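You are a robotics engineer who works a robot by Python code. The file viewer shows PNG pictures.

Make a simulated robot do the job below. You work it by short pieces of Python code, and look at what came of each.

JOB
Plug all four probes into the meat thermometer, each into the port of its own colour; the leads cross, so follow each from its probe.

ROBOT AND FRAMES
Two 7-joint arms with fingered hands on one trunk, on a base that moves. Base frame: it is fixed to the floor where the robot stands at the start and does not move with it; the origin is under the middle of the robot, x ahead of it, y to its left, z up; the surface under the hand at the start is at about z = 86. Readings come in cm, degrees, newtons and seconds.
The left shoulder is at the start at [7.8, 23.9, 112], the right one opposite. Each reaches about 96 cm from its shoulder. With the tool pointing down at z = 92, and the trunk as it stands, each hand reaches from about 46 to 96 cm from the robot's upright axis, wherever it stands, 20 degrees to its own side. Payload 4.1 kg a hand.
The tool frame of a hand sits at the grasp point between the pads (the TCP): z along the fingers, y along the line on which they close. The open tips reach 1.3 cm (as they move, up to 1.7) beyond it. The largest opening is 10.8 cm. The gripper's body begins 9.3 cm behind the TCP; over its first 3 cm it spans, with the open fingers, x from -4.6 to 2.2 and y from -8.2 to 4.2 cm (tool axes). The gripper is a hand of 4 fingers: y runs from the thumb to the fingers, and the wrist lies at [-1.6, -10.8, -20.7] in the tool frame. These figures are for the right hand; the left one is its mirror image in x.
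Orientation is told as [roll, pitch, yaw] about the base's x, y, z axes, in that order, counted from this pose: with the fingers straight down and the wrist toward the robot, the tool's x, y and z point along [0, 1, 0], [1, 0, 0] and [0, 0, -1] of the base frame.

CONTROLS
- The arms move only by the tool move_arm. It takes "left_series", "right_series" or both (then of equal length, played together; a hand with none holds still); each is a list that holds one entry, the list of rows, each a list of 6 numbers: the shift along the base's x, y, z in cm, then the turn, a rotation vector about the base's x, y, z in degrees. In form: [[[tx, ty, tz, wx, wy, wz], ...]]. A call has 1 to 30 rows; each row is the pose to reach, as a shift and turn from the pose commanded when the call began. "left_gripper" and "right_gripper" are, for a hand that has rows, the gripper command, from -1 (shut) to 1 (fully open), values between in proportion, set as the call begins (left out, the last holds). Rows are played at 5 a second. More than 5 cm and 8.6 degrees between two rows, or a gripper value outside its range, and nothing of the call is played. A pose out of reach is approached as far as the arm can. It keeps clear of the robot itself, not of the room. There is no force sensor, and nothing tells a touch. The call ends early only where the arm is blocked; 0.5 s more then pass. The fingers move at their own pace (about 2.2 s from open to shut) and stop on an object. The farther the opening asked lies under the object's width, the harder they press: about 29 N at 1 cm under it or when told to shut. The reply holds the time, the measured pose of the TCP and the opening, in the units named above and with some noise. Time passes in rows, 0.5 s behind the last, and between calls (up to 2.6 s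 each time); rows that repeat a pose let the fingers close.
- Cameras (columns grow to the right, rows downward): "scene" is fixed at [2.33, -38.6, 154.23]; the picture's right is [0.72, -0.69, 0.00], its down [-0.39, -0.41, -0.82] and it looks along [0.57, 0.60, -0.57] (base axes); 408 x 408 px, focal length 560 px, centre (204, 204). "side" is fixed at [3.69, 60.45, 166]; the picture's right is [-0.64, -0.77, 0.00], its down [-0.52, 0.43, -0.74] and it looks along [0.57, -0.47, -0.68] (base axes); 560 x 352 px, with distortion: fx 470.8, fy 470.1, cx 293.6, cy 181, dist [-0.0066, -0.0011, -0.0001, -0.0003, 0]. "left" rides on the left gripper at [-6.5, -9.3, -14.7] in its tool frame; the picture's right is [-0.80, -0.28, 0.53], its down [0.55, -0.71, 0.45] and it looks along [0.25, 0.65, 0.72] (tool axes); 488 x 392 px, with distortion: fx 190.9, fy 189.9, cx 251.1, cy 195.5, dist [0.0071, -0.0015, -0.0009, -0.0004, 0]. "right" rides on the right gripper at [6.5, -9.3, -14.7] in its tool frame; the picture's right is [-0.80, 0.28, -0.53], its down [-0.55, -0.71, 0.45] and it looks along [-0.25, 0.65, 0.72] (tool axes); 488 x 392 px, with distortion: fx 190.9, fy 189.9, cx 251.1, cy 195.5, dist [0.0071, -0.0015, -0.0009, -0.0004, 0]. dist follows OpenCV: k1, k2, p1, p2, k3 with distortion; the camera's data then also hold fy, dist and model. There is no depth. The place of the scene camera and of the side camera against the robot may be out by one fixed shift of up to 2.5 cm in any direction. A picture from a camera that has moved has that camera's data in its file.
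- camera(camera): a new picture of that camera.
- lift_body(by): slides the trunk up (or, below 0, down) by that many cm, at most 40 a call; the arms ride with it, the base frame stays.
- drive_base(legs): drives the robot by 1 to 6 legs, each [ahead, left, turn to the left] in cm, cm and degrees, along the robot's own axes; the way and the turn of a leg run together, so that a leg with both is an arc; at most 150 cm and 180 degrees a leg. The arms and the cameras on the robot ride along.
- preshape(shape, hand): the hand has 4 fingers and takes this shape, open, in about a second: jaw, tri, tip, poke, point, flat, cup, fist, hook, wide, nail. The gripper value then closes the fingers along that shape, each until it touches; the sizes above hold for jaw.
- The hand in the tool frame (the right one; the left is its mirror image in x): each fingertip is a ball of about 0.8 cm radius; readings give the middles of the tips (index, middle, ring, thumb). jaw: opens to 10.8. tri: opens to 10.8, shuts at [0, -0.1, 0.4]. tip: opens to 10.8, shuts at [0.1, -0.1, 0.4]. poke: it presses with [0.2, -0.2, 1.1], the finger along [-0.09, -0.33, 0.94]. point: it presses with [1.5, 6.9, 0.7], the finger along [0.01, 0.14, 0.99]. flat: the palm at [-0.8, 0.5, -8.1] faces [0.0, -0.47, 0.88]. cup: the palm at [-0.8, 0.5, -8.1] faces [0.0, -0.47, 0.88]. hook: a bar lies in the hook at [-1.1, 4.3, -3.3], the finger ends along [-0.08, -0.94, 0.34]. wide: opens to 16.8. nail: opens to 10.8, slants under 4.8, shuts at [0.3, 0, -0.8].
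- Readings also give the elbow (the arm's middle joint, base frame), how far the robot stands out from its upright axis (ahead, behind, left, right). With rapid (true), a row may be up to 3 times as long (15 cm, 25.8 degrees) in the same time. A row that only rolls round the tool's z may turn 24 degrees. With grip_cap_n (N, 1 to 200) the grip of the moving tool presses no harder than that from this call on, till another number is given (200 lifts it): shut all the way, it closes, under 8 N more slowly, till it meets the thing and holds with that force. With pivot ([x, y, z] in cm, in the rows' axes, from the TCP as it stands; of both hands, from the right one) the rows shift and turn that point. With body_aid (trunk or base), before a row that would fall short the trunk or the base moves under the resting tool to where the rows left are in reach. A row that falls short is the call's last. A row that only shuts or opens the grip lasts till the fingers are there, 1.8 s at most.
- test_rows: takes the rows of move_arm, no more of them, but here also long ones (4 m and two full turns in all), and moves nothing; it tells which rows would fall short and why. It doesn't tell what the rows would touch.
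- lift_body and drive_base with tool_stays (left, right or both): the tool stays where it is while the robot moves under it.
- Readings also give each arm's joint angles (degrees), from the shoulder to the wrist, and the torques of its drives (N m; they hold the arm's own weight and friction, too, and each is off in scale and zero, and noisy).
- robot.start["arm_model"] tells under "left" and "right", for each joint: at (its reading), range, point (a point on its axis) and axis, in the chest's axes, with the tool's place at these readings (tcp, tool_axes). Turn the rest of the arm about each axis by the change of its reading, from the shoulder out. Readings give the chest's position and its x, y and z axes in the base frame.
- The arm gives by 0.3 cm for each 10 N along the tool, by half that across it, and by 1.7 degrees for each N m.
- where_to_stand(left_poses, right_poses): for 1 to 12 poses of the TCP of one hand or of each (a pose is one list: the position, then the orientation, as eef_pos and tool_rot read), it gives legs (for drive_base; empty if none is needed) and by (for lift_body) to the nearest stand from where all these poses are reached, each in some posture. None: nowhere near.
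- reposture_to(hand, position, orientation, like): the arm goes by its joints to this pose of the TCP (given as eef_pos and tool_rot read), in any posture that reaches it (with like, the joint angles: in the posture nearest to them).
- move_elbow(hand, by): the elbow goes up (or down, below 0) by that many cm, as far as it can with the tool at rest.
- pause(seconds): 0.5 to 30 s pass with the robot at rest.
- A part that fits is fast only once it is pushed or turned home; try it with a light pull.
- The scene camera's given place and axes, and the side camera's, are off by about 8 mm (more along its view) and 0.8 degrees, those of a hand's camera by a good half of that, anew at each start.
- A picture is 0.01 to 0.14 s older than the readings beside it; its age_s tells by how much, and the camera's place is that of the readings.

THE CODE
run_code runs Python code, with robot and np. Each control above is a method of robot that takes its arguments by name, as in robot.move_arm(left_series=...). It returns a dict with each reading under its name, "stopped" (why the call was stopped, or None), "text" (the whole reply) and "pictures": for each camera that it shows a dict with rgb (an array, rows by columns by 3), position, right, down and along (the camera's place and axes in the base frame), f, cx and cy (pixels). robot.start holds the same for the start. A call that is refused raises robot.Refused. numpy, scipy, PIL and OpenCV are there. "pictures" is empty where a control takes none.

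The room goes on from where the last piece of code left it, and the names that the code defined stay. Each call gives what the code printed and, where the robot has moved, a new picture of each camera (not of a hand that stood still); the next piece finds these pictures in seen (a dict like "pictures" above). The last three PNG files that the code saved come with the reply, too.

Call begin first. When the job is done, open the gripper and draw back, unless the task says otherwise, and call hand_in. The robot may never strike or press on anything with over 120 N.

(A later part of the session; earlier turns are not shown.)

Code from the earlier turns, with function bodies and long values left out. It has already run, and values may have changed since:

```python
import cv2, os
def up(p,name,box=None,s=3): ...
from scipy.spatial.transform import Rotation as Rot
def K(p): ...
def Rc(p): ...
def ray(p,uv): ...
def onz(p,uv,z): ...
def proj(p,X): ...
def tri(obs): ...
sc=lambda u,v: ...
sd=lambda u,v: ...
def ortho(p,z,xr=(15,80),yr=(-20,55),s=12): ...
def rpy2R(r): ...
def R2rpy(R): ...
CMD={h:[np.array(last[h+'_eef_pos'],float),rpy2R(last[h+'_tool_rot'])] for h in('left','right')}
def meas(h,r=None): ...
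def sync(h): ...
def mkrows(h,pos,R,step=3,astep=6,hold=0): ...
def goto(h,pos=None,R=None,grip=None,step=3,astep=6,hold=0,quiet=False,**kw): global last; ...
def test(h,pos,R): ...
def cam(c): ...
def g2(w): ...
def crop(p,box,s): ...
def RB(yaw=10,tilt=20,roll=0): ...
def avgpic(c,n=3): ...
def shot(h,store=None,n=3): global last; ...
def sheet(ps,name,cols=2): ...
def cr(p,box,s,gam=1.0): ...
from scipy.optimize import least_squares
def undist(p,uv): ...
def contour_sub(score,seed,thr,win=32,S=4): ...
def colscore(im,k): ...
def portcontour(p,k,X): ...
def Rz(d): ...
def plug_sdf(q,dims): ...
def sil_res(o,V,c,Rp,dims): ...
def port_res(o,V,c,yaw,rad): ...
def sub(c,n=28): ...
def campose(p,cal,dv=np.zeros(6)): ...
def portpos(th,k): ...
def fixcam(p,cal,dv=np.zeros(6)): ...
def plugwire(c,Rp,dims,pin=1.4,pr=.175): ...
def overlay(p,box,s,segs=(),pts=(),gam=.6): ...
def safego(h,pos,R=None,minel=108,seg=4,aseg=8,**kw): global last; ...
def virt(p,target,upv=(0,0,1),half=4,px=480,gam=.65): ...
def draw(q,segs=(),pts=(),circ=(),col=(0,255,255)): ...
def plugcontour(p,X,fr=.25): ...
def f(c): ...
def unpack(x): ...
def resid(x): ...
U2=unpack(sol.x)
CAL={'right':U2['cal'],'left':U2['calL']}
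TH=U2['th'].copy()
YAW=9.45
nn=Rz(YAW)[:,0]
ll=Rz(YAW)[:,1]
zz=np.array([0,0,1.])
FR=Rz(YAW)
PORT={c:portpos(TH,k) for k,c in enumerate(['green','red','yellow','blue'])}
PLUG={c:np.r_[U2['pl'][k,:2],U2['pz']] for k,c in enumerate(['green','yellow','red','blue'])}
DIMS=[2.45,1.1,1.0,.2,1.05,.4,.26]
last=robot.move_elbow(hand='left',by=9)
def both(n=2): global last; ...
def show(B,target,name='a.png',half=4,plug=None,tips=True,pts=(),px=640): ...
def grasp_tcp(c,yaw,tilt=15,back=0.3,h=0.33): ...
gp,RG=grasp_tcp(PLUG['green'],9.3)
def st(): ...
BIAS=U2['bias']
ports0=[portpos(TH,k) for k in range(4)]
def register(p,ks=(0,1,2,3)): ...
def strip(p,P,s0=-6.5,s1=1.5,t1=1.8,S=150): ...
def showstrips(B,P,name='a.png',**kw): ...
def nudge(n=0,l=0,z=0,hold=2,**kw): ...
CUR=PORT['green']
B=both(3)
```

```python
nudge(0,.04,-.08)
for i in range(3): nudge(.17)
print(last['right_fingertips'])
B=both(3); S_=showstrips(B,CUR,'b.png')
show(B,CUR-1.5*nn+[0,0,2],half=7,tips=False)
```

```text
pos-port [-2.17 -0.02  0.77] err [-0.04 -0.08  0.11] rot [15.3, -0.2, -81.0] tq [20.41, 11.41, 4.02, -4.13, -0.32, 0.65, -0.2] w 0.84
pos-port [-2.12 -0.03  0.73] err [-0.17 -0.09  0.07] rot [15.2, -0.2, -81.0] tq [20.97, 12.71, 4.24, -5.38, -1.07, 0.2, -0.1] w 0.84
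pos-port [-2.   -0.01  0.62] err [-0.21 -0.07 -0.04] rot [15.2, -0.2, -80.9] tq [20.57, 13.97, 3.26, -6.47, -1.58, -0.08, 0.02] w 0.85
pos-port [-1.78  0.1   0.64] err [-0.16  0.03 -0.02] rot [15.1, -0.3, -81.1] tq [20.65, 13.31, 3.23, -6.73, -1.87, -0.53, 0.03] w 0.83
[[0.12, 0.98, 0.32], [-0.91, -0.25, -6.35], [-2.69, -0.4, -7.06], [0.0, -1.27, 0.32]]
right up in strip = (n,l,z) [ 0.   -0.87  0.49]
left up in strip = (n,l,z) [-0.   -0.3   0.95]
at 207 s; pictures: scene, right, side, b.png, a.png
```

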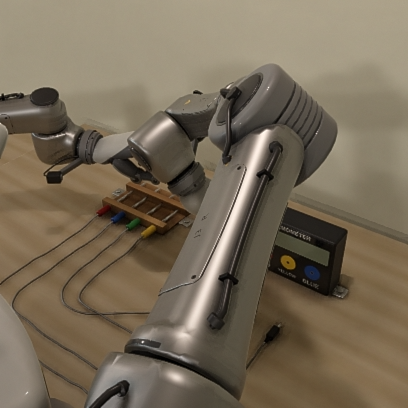

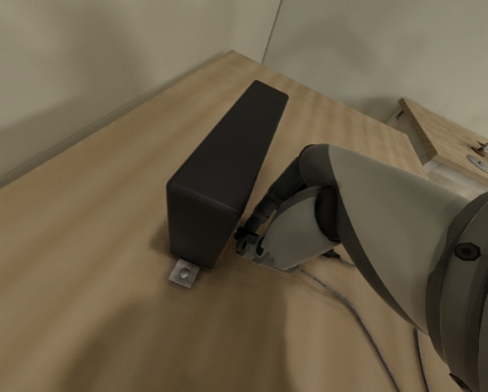

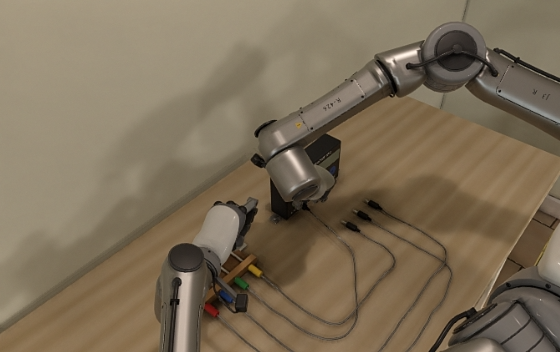

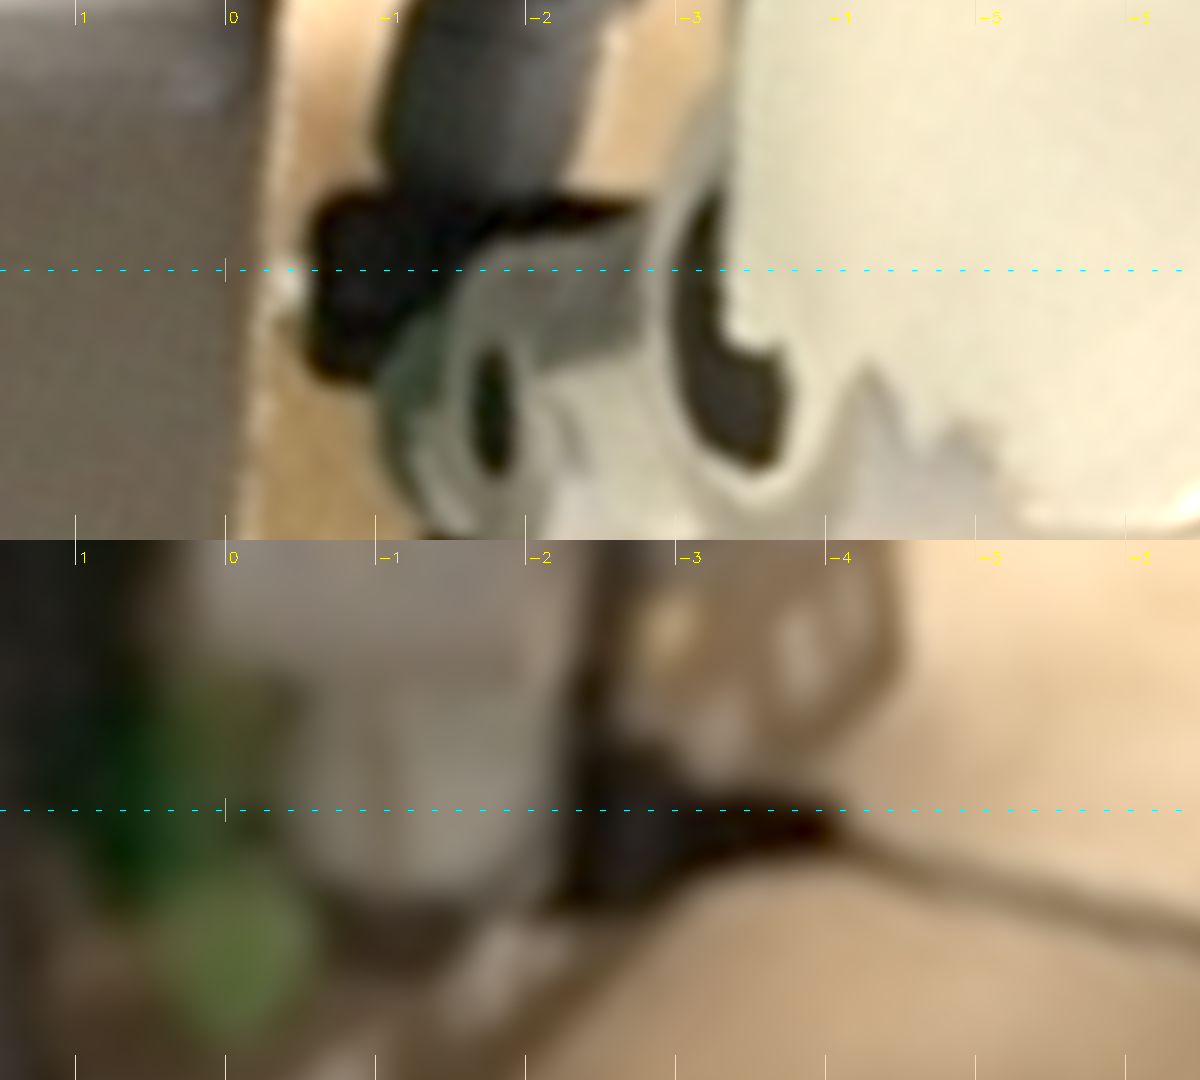

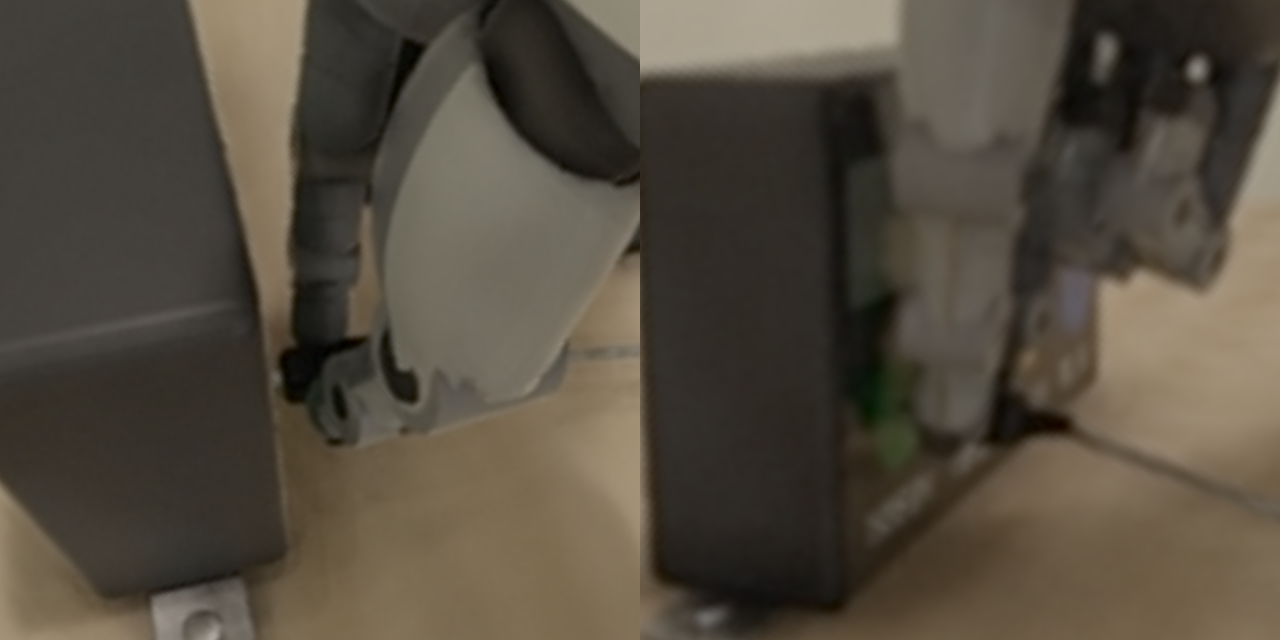

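```python
nudge(0,-.06,.04,hold=4,grip=-1,grip_cap_n=26)
for i in range(2): nudge(.17)
print(last['right_fingertips'])
B=both(3); S_=showstrips(B,CUR,'b.png')
show(B,CUR-1.5*nn+[0,0,2],half=7,tips=False)
```

```text
pos-port [-1.7   0.05  0.73] err [-0.09  0.05  0.03] rot [15.2, -0.2, -81.1] tq [20.26, 13.81, 3.48, -6.07, -1.59, -0.08, 0.03] w 0.69
pos-port [-1.6   0.14  0.84] err [-0.15  0.14  0.14] rot [15.2, -0.2, -81.1] tq [20.55, 13.63, 3.39, -6.21, -1.58, -0.07, 0.1] w 0.69
pos-port [-1.55  0.07  0.69] err [-0.27  0.07 -0.01] rot [15.1, -0.2, -81.1] tq [21.04, 13.61, 3.68, -6.32, -1.68, -0.22, 0.1] w 0.69
[[0.12, 0.98, 0.32], [-0.91, -0.25, -6.35], [-2.69, -0.4, -7.06], [0.05, -1.05, 0.25]]
right up in strip = (n,l,z) [-0.   -0.88  0.48]
left up in strip = (n,l,z) [ 0.   -0.3   0.95]
at 211 s; pictures: scene, right, side, b.png, a.png
```

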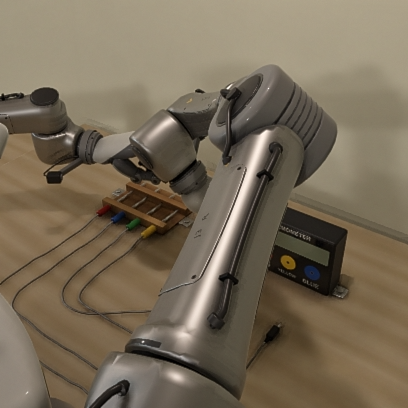

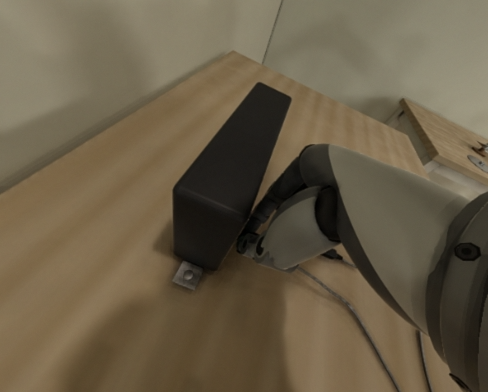

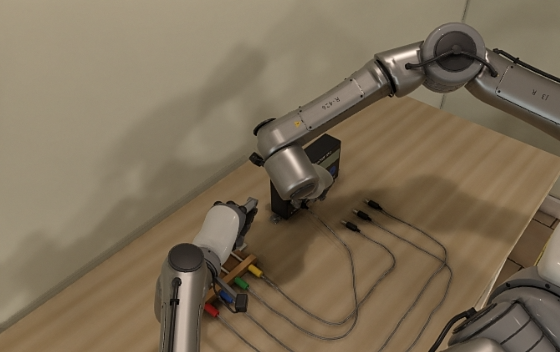

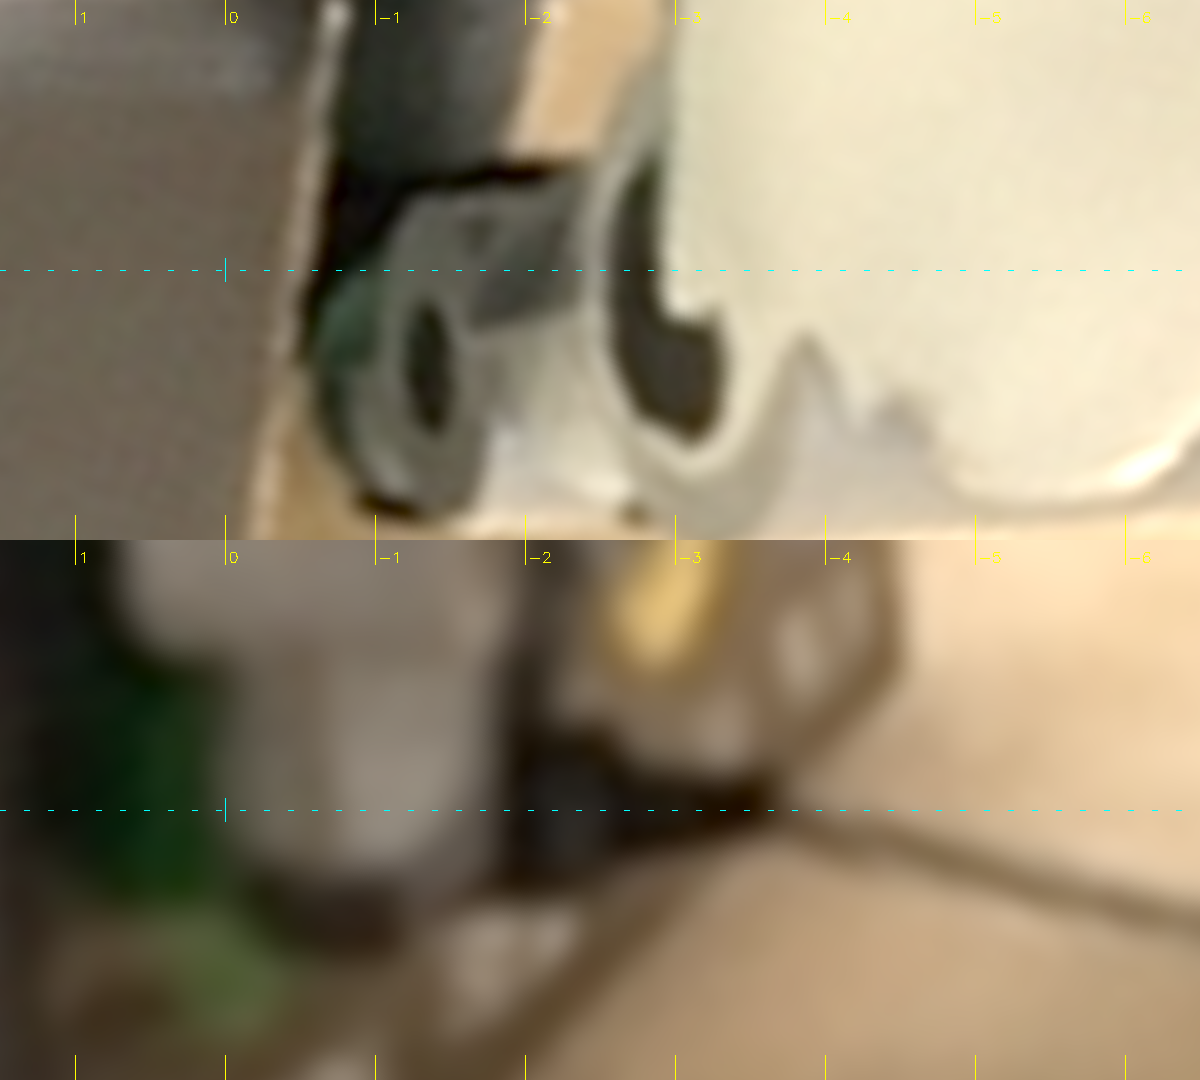

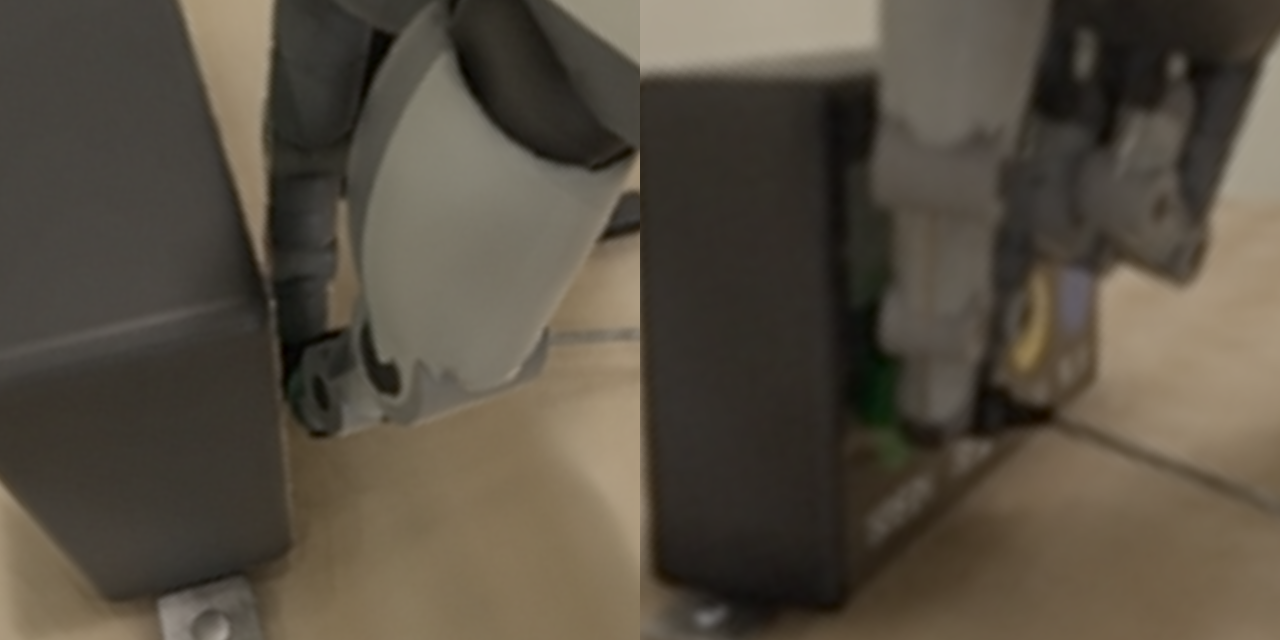

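```python
for i in range(3):
    nudge(.13)
    if last['right_joint torques'][4]<-3.6: break
print(last['right_fingertips'])
B=both(3); S_=showstrips(B,CUR,'b.png')
show(B,CUR-1.5*nn+[0,0,2],half=7,tips=False)
```

```text
pos-port [-1.51  0.03  0.72] err [-0.37  0.03  0.02] rot [15.0, -0.2, -81.0] tq [21.96, 15.35, 2.61, -7.49, -2.68, -0.26, 0.24] w 0.66
pos-port [-1.48  0.05  0.78] err [-0.46  0.04  0.08] rot [14.9, -0.2, -81.0] tq [22.77, 15.83, 2.57, -8.55, -3.2, -0.55, 0.35] w 0.66
pos-port [-1.44  0.07  0.74] err [-0.55  0.07  0.04] rot [14.9, -0.3, -81.0] tq [22.61, 16.14, 1.96, -9.08, -3.47, -1.16, 0.39] w 0.67
[[0.12, 0.98, 0.32], [-0.91, -0.25, -6.35], [-2.69, -0.4, -7.06], [0.05, -1.05, 0.25]]
right up in strip = (n,l,z) [-0.   -0.87  0.49]
left up in strip = (n,l,z) [ 0.   -0.3   0.95]
at 215 s; pictures: scene, side, b.png, a.png
```

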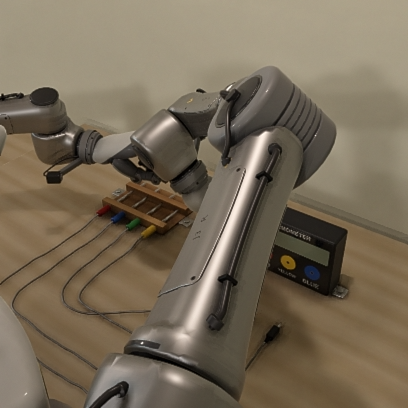

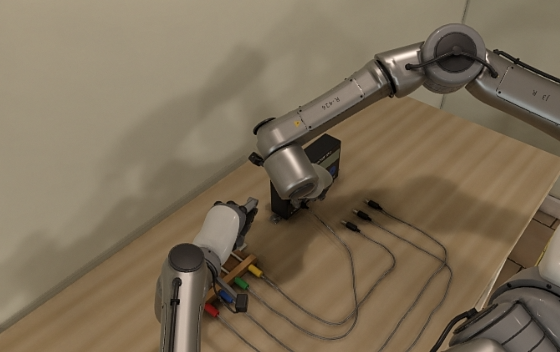

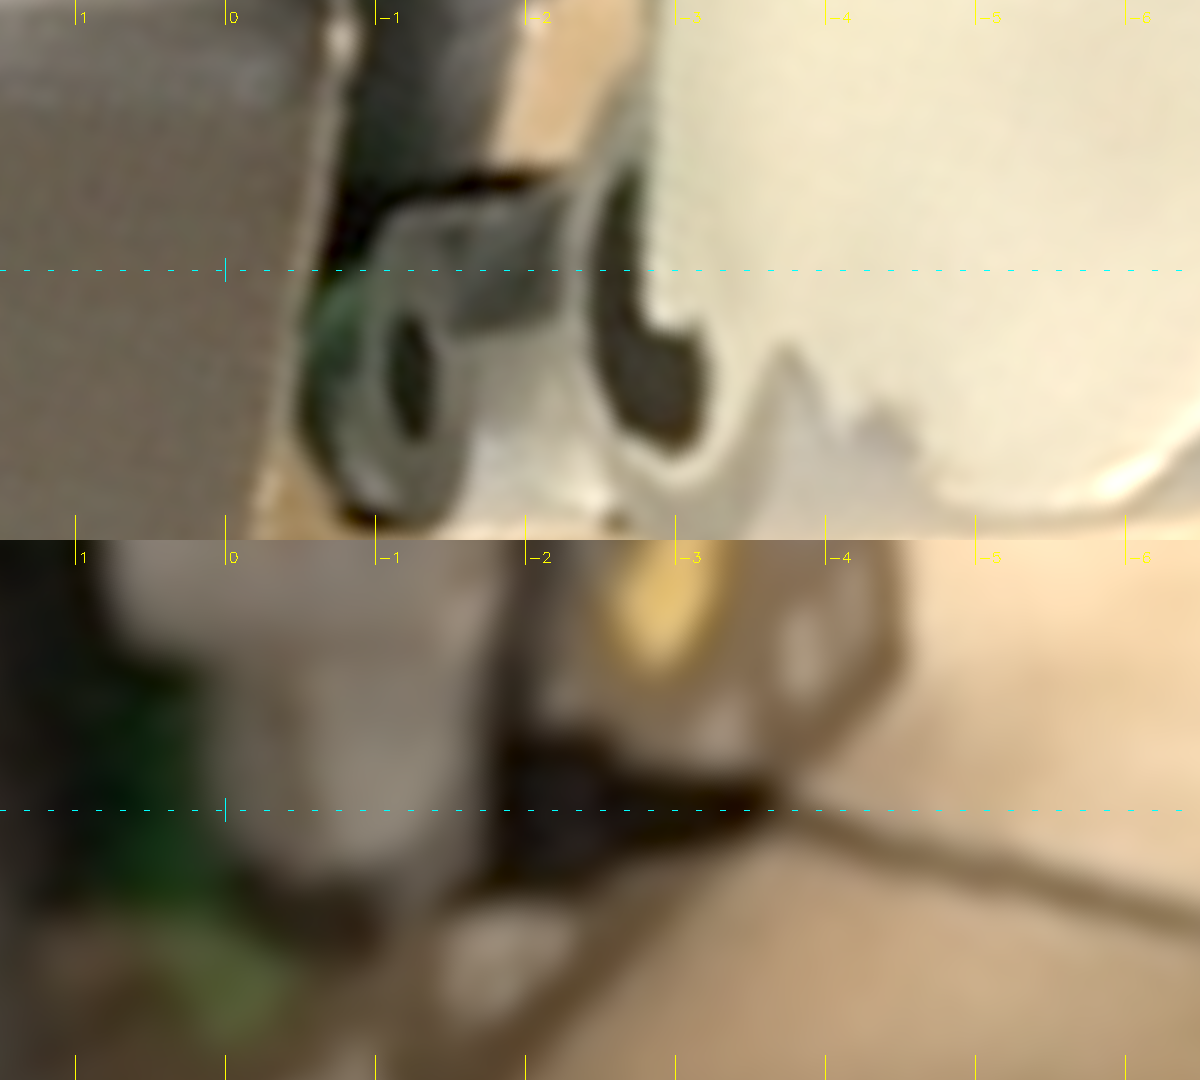

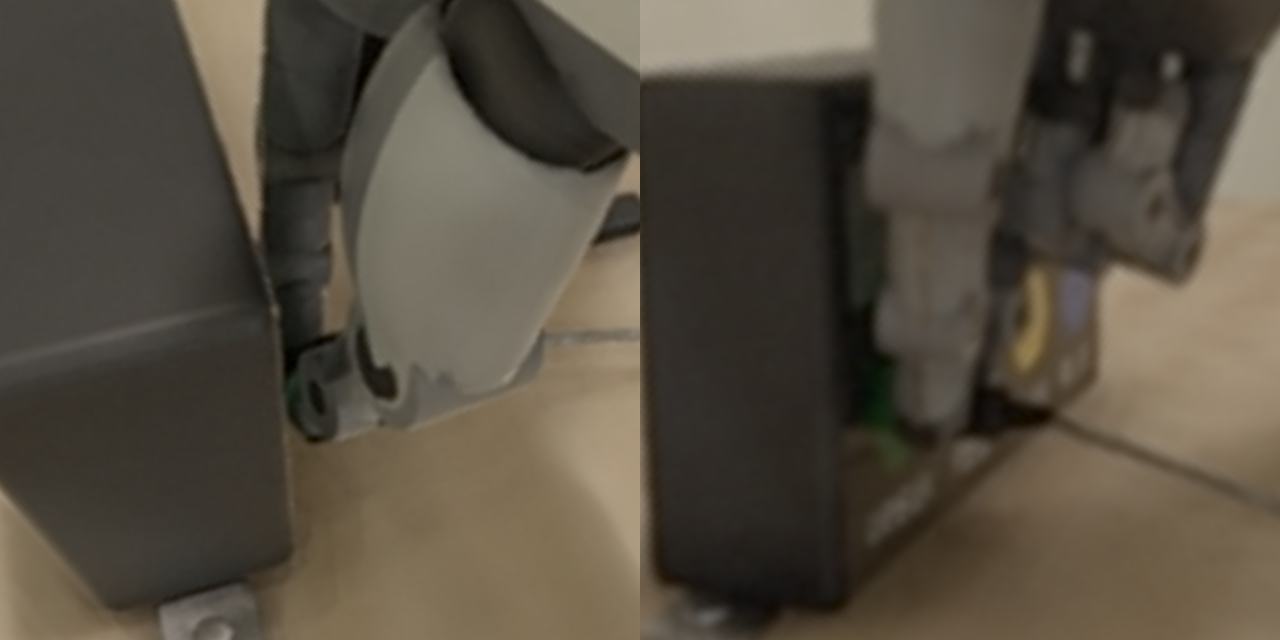

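```python
nudge(-.45)
goto('right',grip=g2(2.2),hold=7,quiet=True); print(last['right_gripper_width'])
goto('right',CMD['right'][0]+[0,0,2.5]-0.6*nn,step=.6,quiet=True)
goto('right',CMD['right'][0]+[0,0,3.]-3.0*nn-3*ll,step=1.5,hold=3)
B=both(4); S_=showstrips(B,CUR,'b.png')
show(B,CUR-1.5*nn,half=4,tips=False,plug=(CUR-1.225*nn,FR))
```

```text
pos-port [-1.51  0.04  0.73] err [-0.18  0.04  0.03] rot [15.0, -0.2, -80.9] tq [21.57, 14.06, 3.25, -5.88, -1.55, 0.2, 0.04] w 0.65
2.32
right pos [56.21  7.49 96.19] err [ 0.11 -0.26 -0.03] rot [ 14.9  -0.2 -80.9] rerr [-0.21  0.07 -0.2 ] w 2.32 stopped None
right up in strip = (n,l,z) [ 0.   -0.97  0.26]
left up in strip = (n,l,z) [ 0.   -0.3   0.95]
at 223 s; pictures: scene, right, side, b.png, a.png
```

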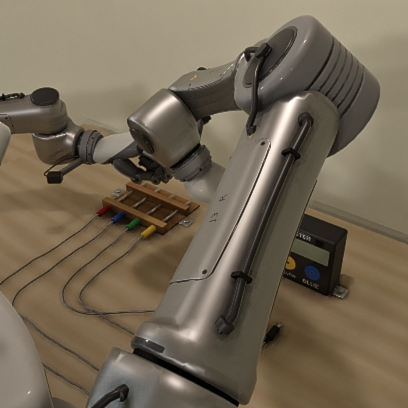

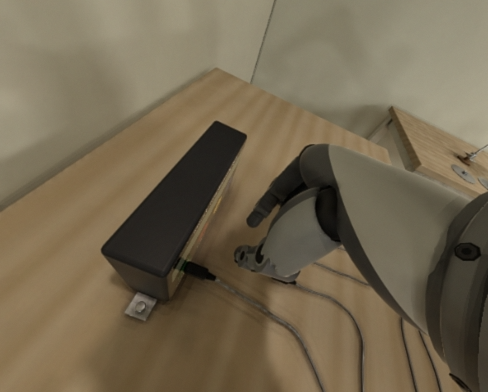

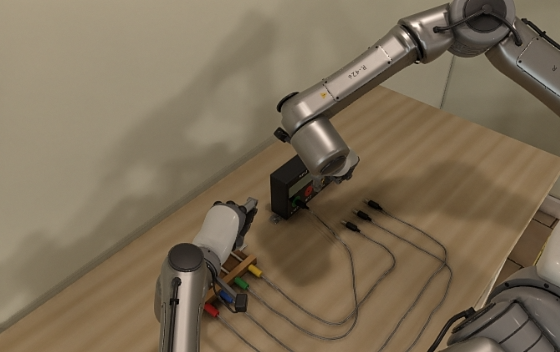

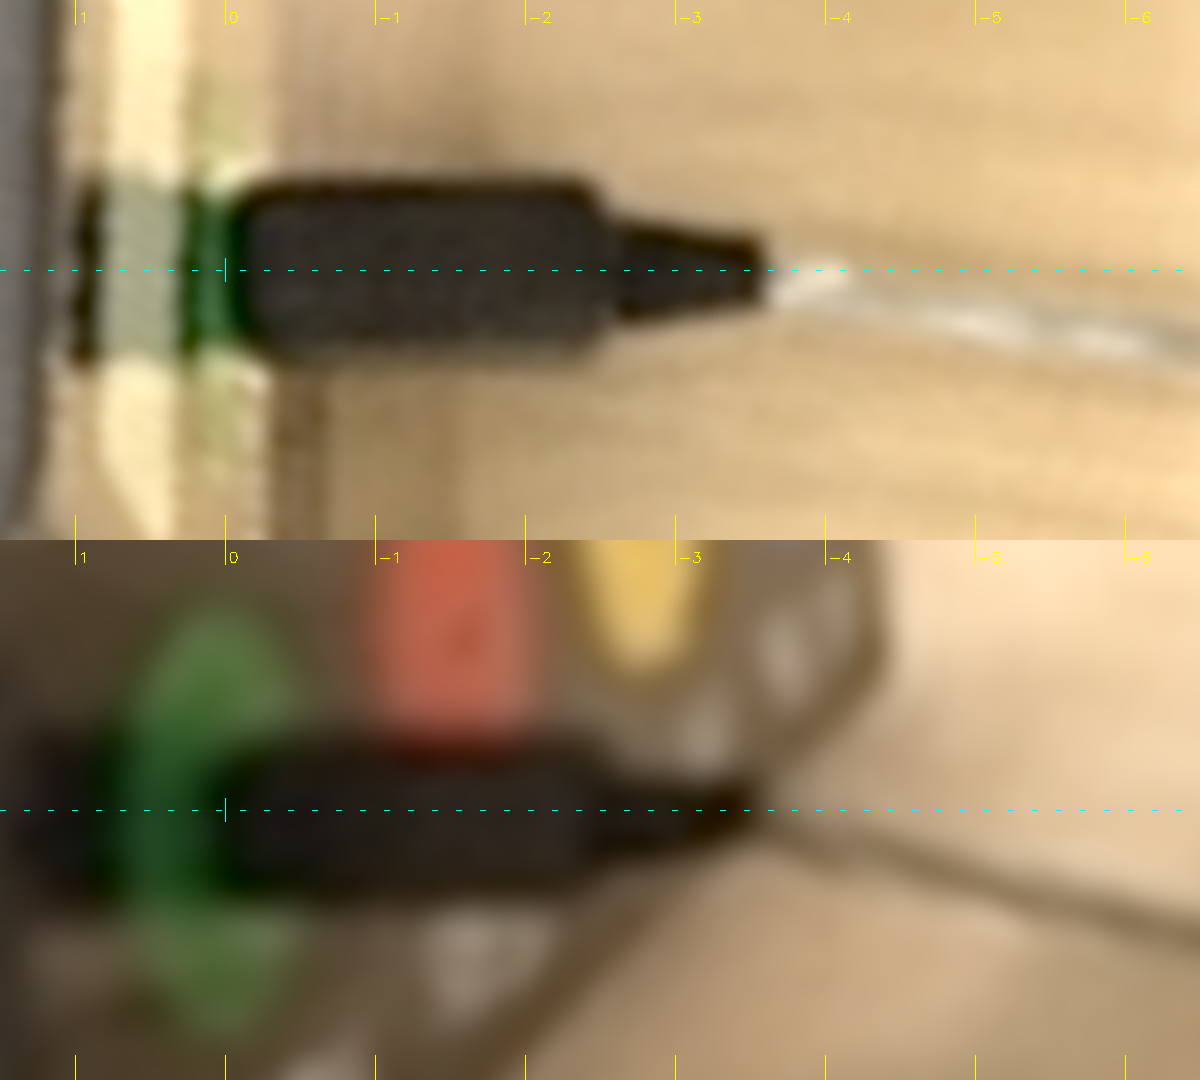

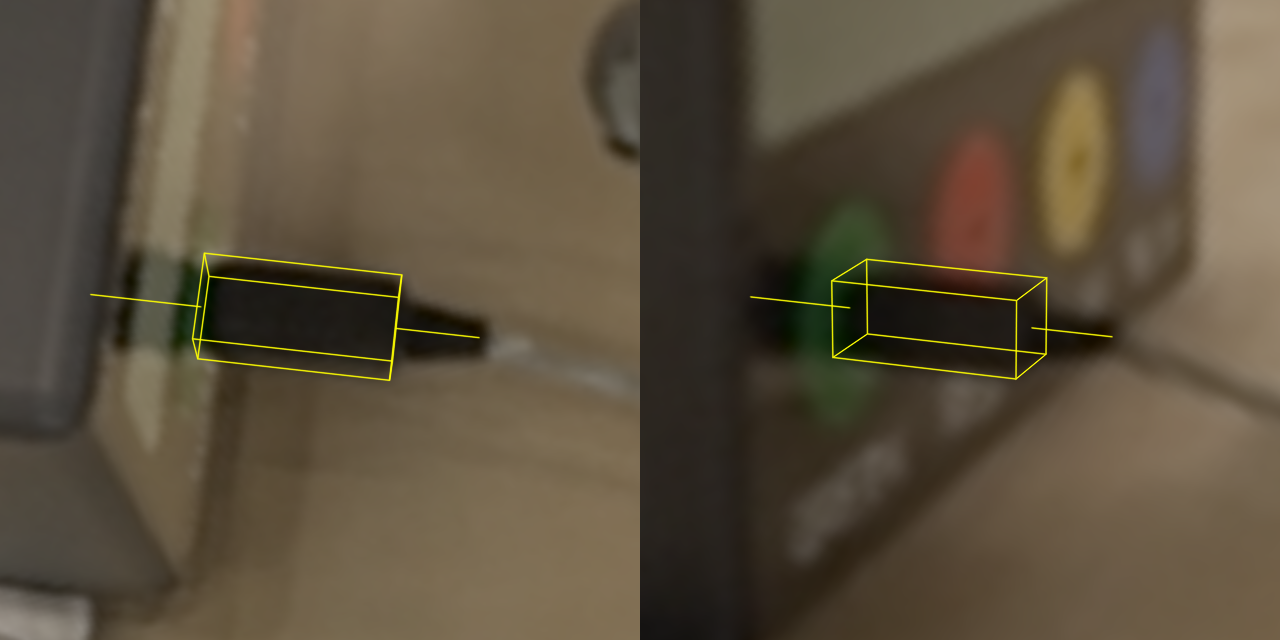

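```python
def fitplug(views,c0,yaw0,zfix=True):
    obs=[]
    for p in views:
        c=plugcontour(p,c0)
        if c is not None: obs.append((p,undist(p,sub(c,40))))
    def f(x):
        return np.concatenate([sil_res(p['position'],N@Rc(p).T,np.r_[x[:2],c0[2]],Rz(x[2]),[2.46,1.12,.95,.2,1.08,.4,.26]) for p,N in obs])
    s=least_squares(f,np.r_[c0[:2],yaw0],loss='soft_l1',f_scale=.7,x_scale=[.1,.1,2]); 
    print('fit',s.x,'views',len(obs),'rms',np.std(s.fun)); return np.r_[s.x[:2],c0[2]],s.x[2]
V=[]
for pos in([48,-3,96],[44,-5,94]):
    goto('right',pos,RG,step=2,hold=3); V.append(fixcam(shot('right',None,2),CAL['right']))
PY={}
ims=[]
for c in('yellow','red','blue'):
    PLUG[c],PY[c]=fitplug(V,PLUG[c],9.4)
    for p in V: ims.append(draw(virt(p,PLUG[c],half=3.5,px=400),plugwire(PLUG[c],Rz(PY[c]),DIMS)))
sheet(ims[::2]+ims[1::2],'a.png',3)
```

```text
right pos [47.98 -2.81 95.86] err [-0.02  0.19 -0.14] rot [ 14.9  -0.2 -80.9] rerr [-0.21  0.07 -0.2 ] w 2.32 stopped None
right pos [44.1  -5.02 94.1 ] err [ 0.1  -0.02  0.1 ] rot [ 14.9  -0.2 -80.9] rerr [-0.21  0.07 -0.2 ] w 2.32 stopped None
Traceback (most recent call last):
  File "code37", line 17, in <module>
    PLUG[c],PY[c]=fitplug(V,PLUG[c],9.4)
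                  ~~~~~~~^^^^^^^^^^^^^^^
  File "code37", line 9, in fitplug
    s=least_squares(f,np.r_[c0[:2],yaw0],loss='soft_l1',f_scale=.7,x_scale=[.1,.1,2]);
  File "code37", line 8, in f
    return np.concatenate([sil_res(p['position'],N@Rc(p).T,np.r_[x[:2],c0[2]],Rz(x[2]),[2.46,1.12,.95,.2,1.08,.4,.26]) for p,N in obs])
           ~~~~~~~~~~~~~~^^^^^^^^^^^^^^^^^^^^^^^^^^^^^^^^^^^^^^^^^^^^^^^^^^^^^^^^^^^^^^^^^^^^^^^^^^^^^^^^^^^^^^^^^^^^^^^^^^^^^^^^^^^^^^
ValueError: need at least one array to concatenate
at 229 s; pictures: scene, right, side
```

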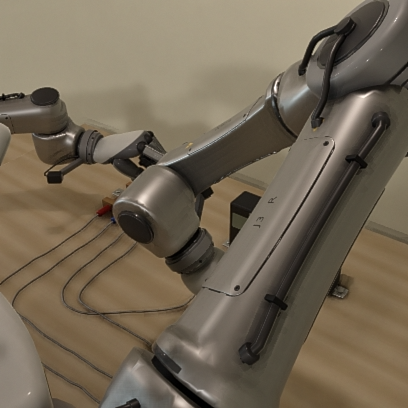

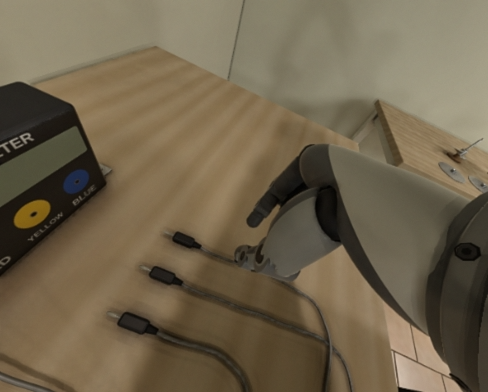

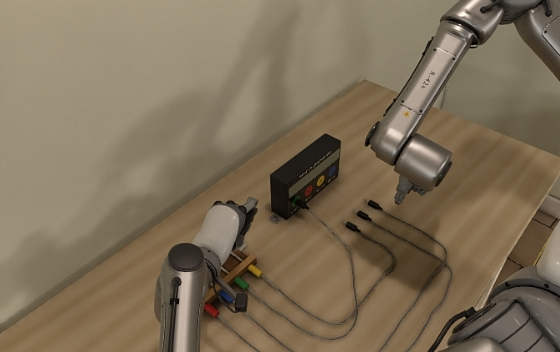

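```python
ims=[]
for c in('yellow','red','blue'):
    for p in V: ims.append(draw(virt(p,PLUG[c],half=3.5,px=400),plugwire(PLUG[c],Rz(9.4),DIMS)))
sheet(ims[::2]+ims[1::2],'a.png',3)
```

```text
at 229 s; pictures: a.png
```

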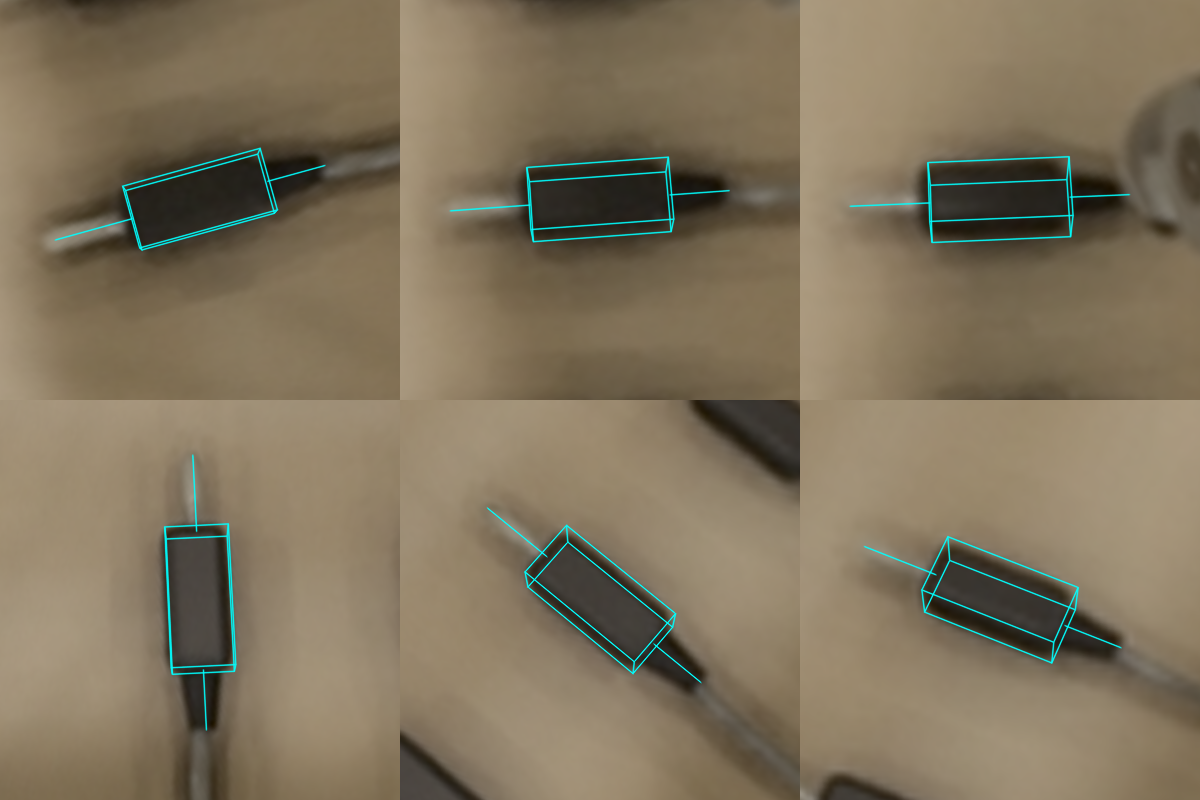

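```python
def pick(col,yaw=9.4,back=.45):
    global gp,RG
    gp,RG=grasp_tcp(PLUG[col],yaw,back=back); gp[2]=87.27
    goto('right',gp+[0,0,6],RG,step=2,grip=g2(2.3),quiet=True)
    goto('right',gp+[0,0,1.2],RG,step=1.2,hold=3)
    goto('right',gp+[0,0,.3],RG,step=.4,hold=1,quiet=True); st()
    goto('right',gp+[0,0,-.05],RG,step=.2,hold=3,quiet=True); st()
    B=both(); show(B,PLUG[col]+[0,0,.8],plug=(PLUG[col],Rz(yaw)))
pick('yellow')
```

```text
right pos [48.59  4.97 88.6 ] err [0.06 0.05 0.13] rot [ 15.   -0.2 -81.1] rerr [-0.2  -0.03 -0.5 ] w 2.42 stopped None
  z 87.59 err [ 0.08 -0.08  0.02] tq [19.28, 10.41, 5.87, -1.78, 0.32, 0.63, -0.3] tips [0.01 1.89 0.38] [-0.13 -2.08  0.35] w 2.42
  z 87.43 err [0.15 0.1  0.21] tq [16.57, 9.93, 4.75, -1.67, 0.1, 0.31, -0.24] tips [0.01 1.89 0.38] [-0.13 -2.08  0.35] w 2.42
at 235 s; pictures: scene, right, side, a.png
```

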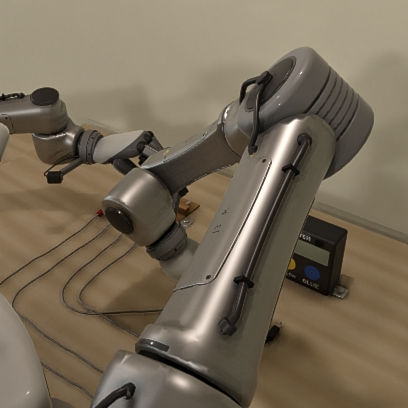

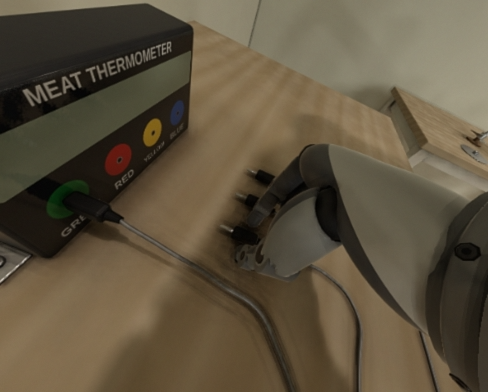

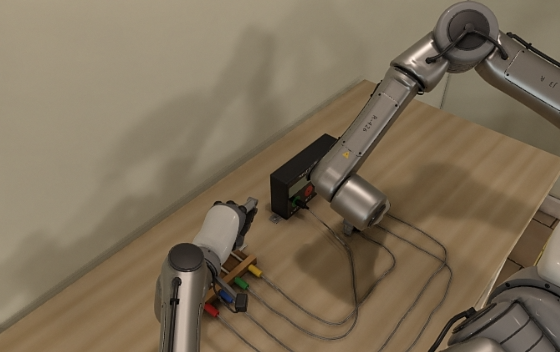

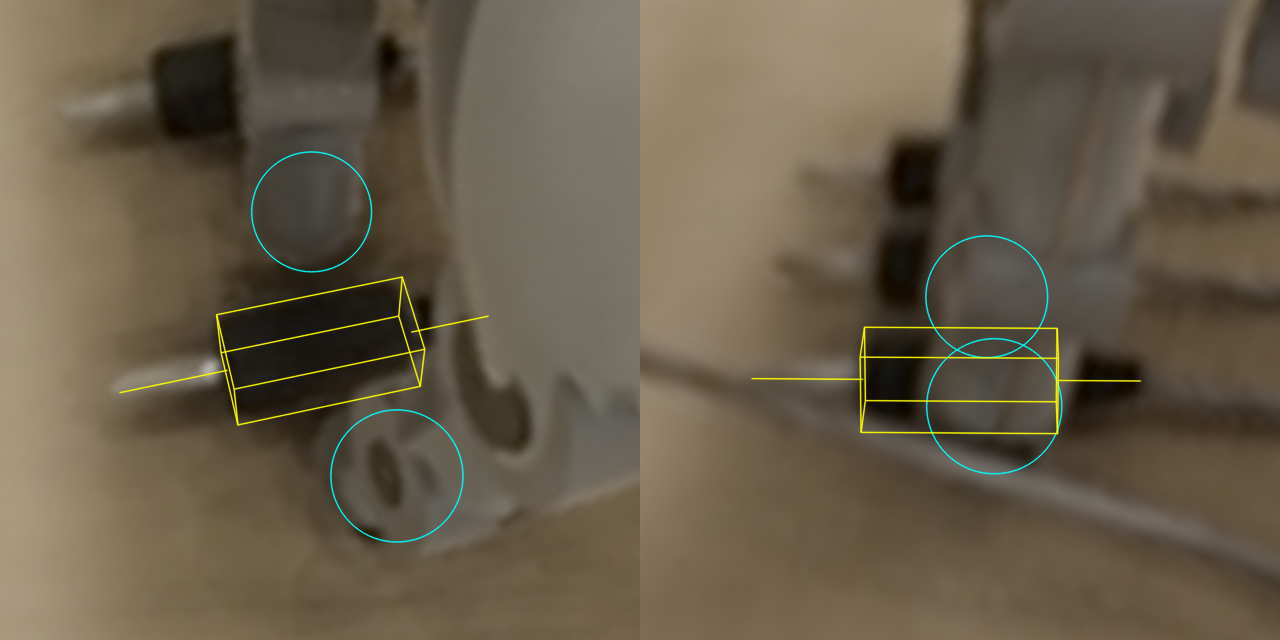

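```python
def closelift(col):
    goto('right',gp+[0,0,0.0],RG,step=.5,hold=1,quiet=True)
    goto('right',grip=-1,hold=10,grip_cap_n=8,quiet=True); st()
    goto('right',grip=-1,hold=5,grip_cap_n=15,quiet=True); st()
    goto('right',CMD['right'][0]+[0,0,3.44],step=.6,hold=2,quiet=True); st()
    return (PLUG[col]+[0,0,3.44]+2.65*nn)-CMD['right'][0]     # pin tip relative to the commanded TCP
off=closelift('yellow'); print(off@FR)
CUR=PORT['yellow']
d=(CUR-3.5*nn-(CMD['right'][0]+off))@FR; print(d)
goto('right',CMD['right'][0]+nn*d[0],step=.8,quiet=True)
goto('right',CMD['right'][0]+ll*d[1]+zz*d[2],step=.8,hold=3); st()
B=both(3); B['right']=register(B['right'],(1,2,3)); B['left']=register(B['left'],(1,2)); S_=showstrips(B,CUR,'b.png',s0=-9,s1=1,S=120)
```

```text
z 87.36 err [ 0.1  -0.    0.09] tq [17.04, 9.04, 3.97, -1.61, 0.45, 0.5, -0.31] tips [0.02 1.08 0.39] [-0.01 -1.17  0.26] w 0.81
  z 87.35 err [0.09 0.01 0.08] tq [16.78, 9.47, 4.89, -1.22, 0.55, 0.51, -0.24] tips [0.02 1.08 0.39] [-0.01 -1.17  0.26] w 0.72
  z 90.67 err [ 0.14 -0.06 -0.04] tq [18.2, 9.6, 5.47, -3.01, 0.42, 0.71, -0.23] tips [0.02 1.08 0.39] [-0.01 -1.17  0.26] w 0.74
[ 3.22  0.05 -0.69]
[ 6.15 -4.5  -0.01]
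right pos [55.49  1.33 90.77] err [ 0.15 -0.16  0.07] rot [ 15.1  -0.1 -81. ] rerr [-0.08 -0.11 -0.4 ] w 0.74 stopped None
  z 90.77 err [ 0.12 -0.18  0.07] tq [20.68, 9.18, 5.53, -3.0, 0.16, 0.52, -0.33] tips [0.02 1.08 0.39] [-0.01 -1.17  0.26] w 0.74
reg [1, 2] [ 0.06  0.   -0.03  0.02 -0.08 -0.  ] 0.5545334272417928
reg [1, 2] [-0.06 -0.    0.   -0.02  0.02 -0.09] 4.39941718416518
right up in strip = (n,l,z) [-0.   -0.88  0.48]
left up in strip = (n,l,z) [ 0.   -0.24  0.97]
at 247 s; pictures: scene, right, side, b.png
```

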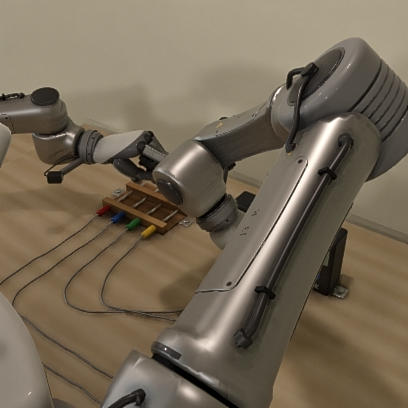

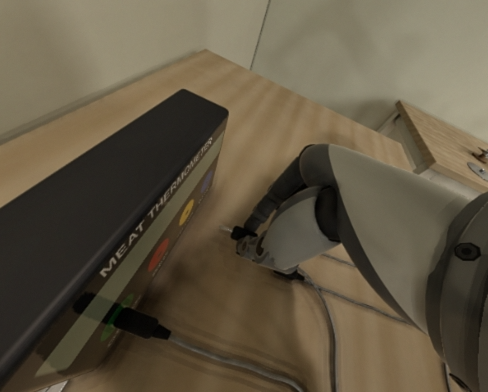

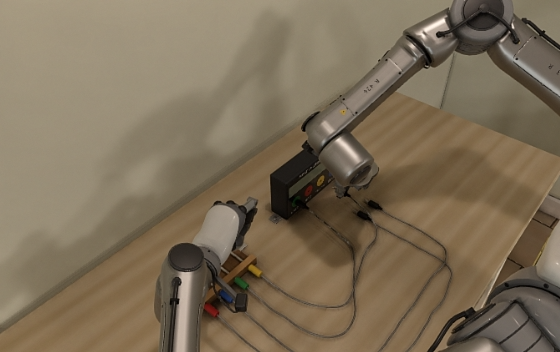

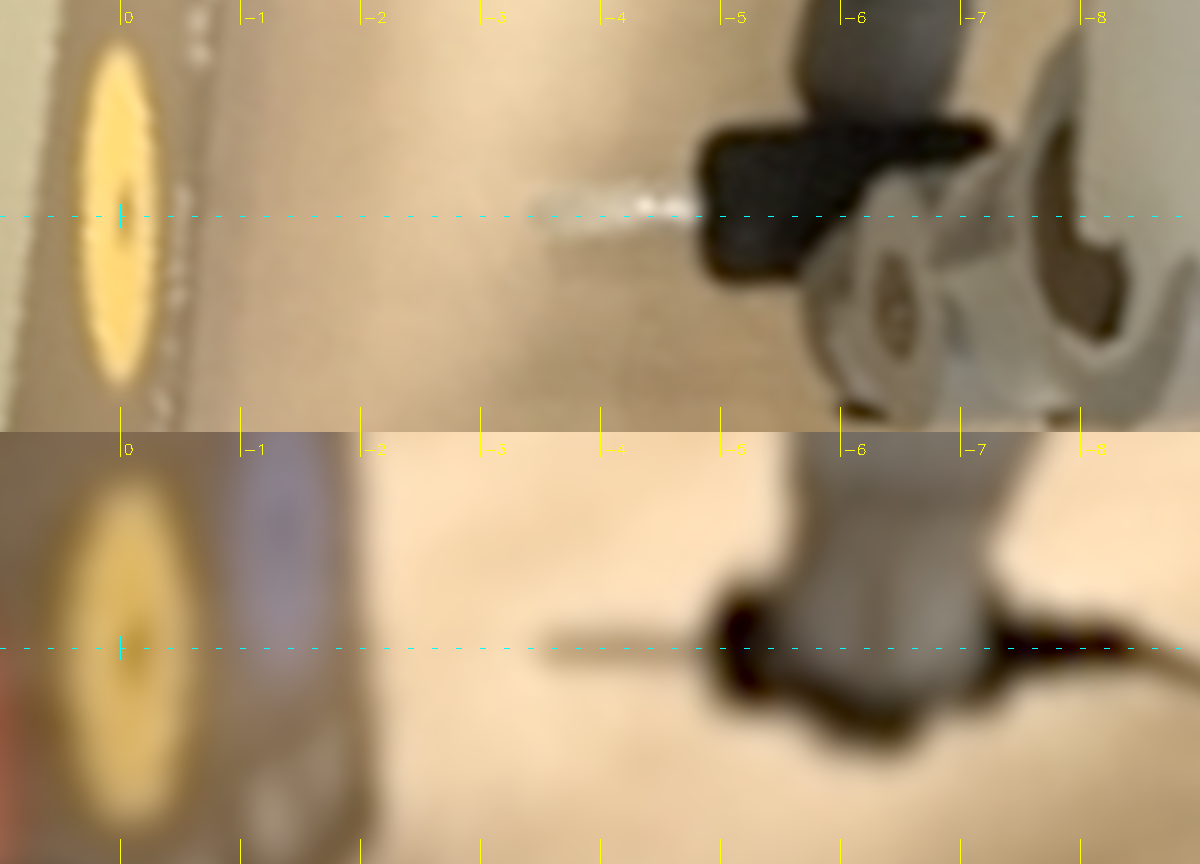

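```python
def turn(yaw=0,pitch=0,piv=None):
    Rd=Rot.from_rotvec(zz*yaw-ll*pitch,degrees=True).as_matrix()   # pitch>0: nose up
    piv=CMD['right'][0]+off if piv is None else piv
    goto('right',piv+Rd@(CMD['right'][0]-piv),Rd@CMD['right'][1],astep=1,hold=1,quiet=True)
turn(-1.7)
nudge(2.7,0,-.05,hold=3)
B=both(4); B['left']=register(B['left'],(2,)); S_=showstrips(B,CUR,'b.png')
```

```text
pos-port [-3.91 -0.07  0.69] err [ 0.11 -0.11  0.06] rot [15.3, -0.1, -82.7] tq [21.45, 9.42, 5.9, -3.8, 0.2, 0.53, -0.24] w 0.79
reg [2] [-0.2  -0.4   0.09 -0.07  0.   -0.06] 4.5046378112542085
right up in strip = (n,l,z) [ 0.   -0.88  0.48]
left up in strip = (n,l,z) [ 0.   -0.24  0.97]
at 251 s; pictures: scene, right, side, b.png
```

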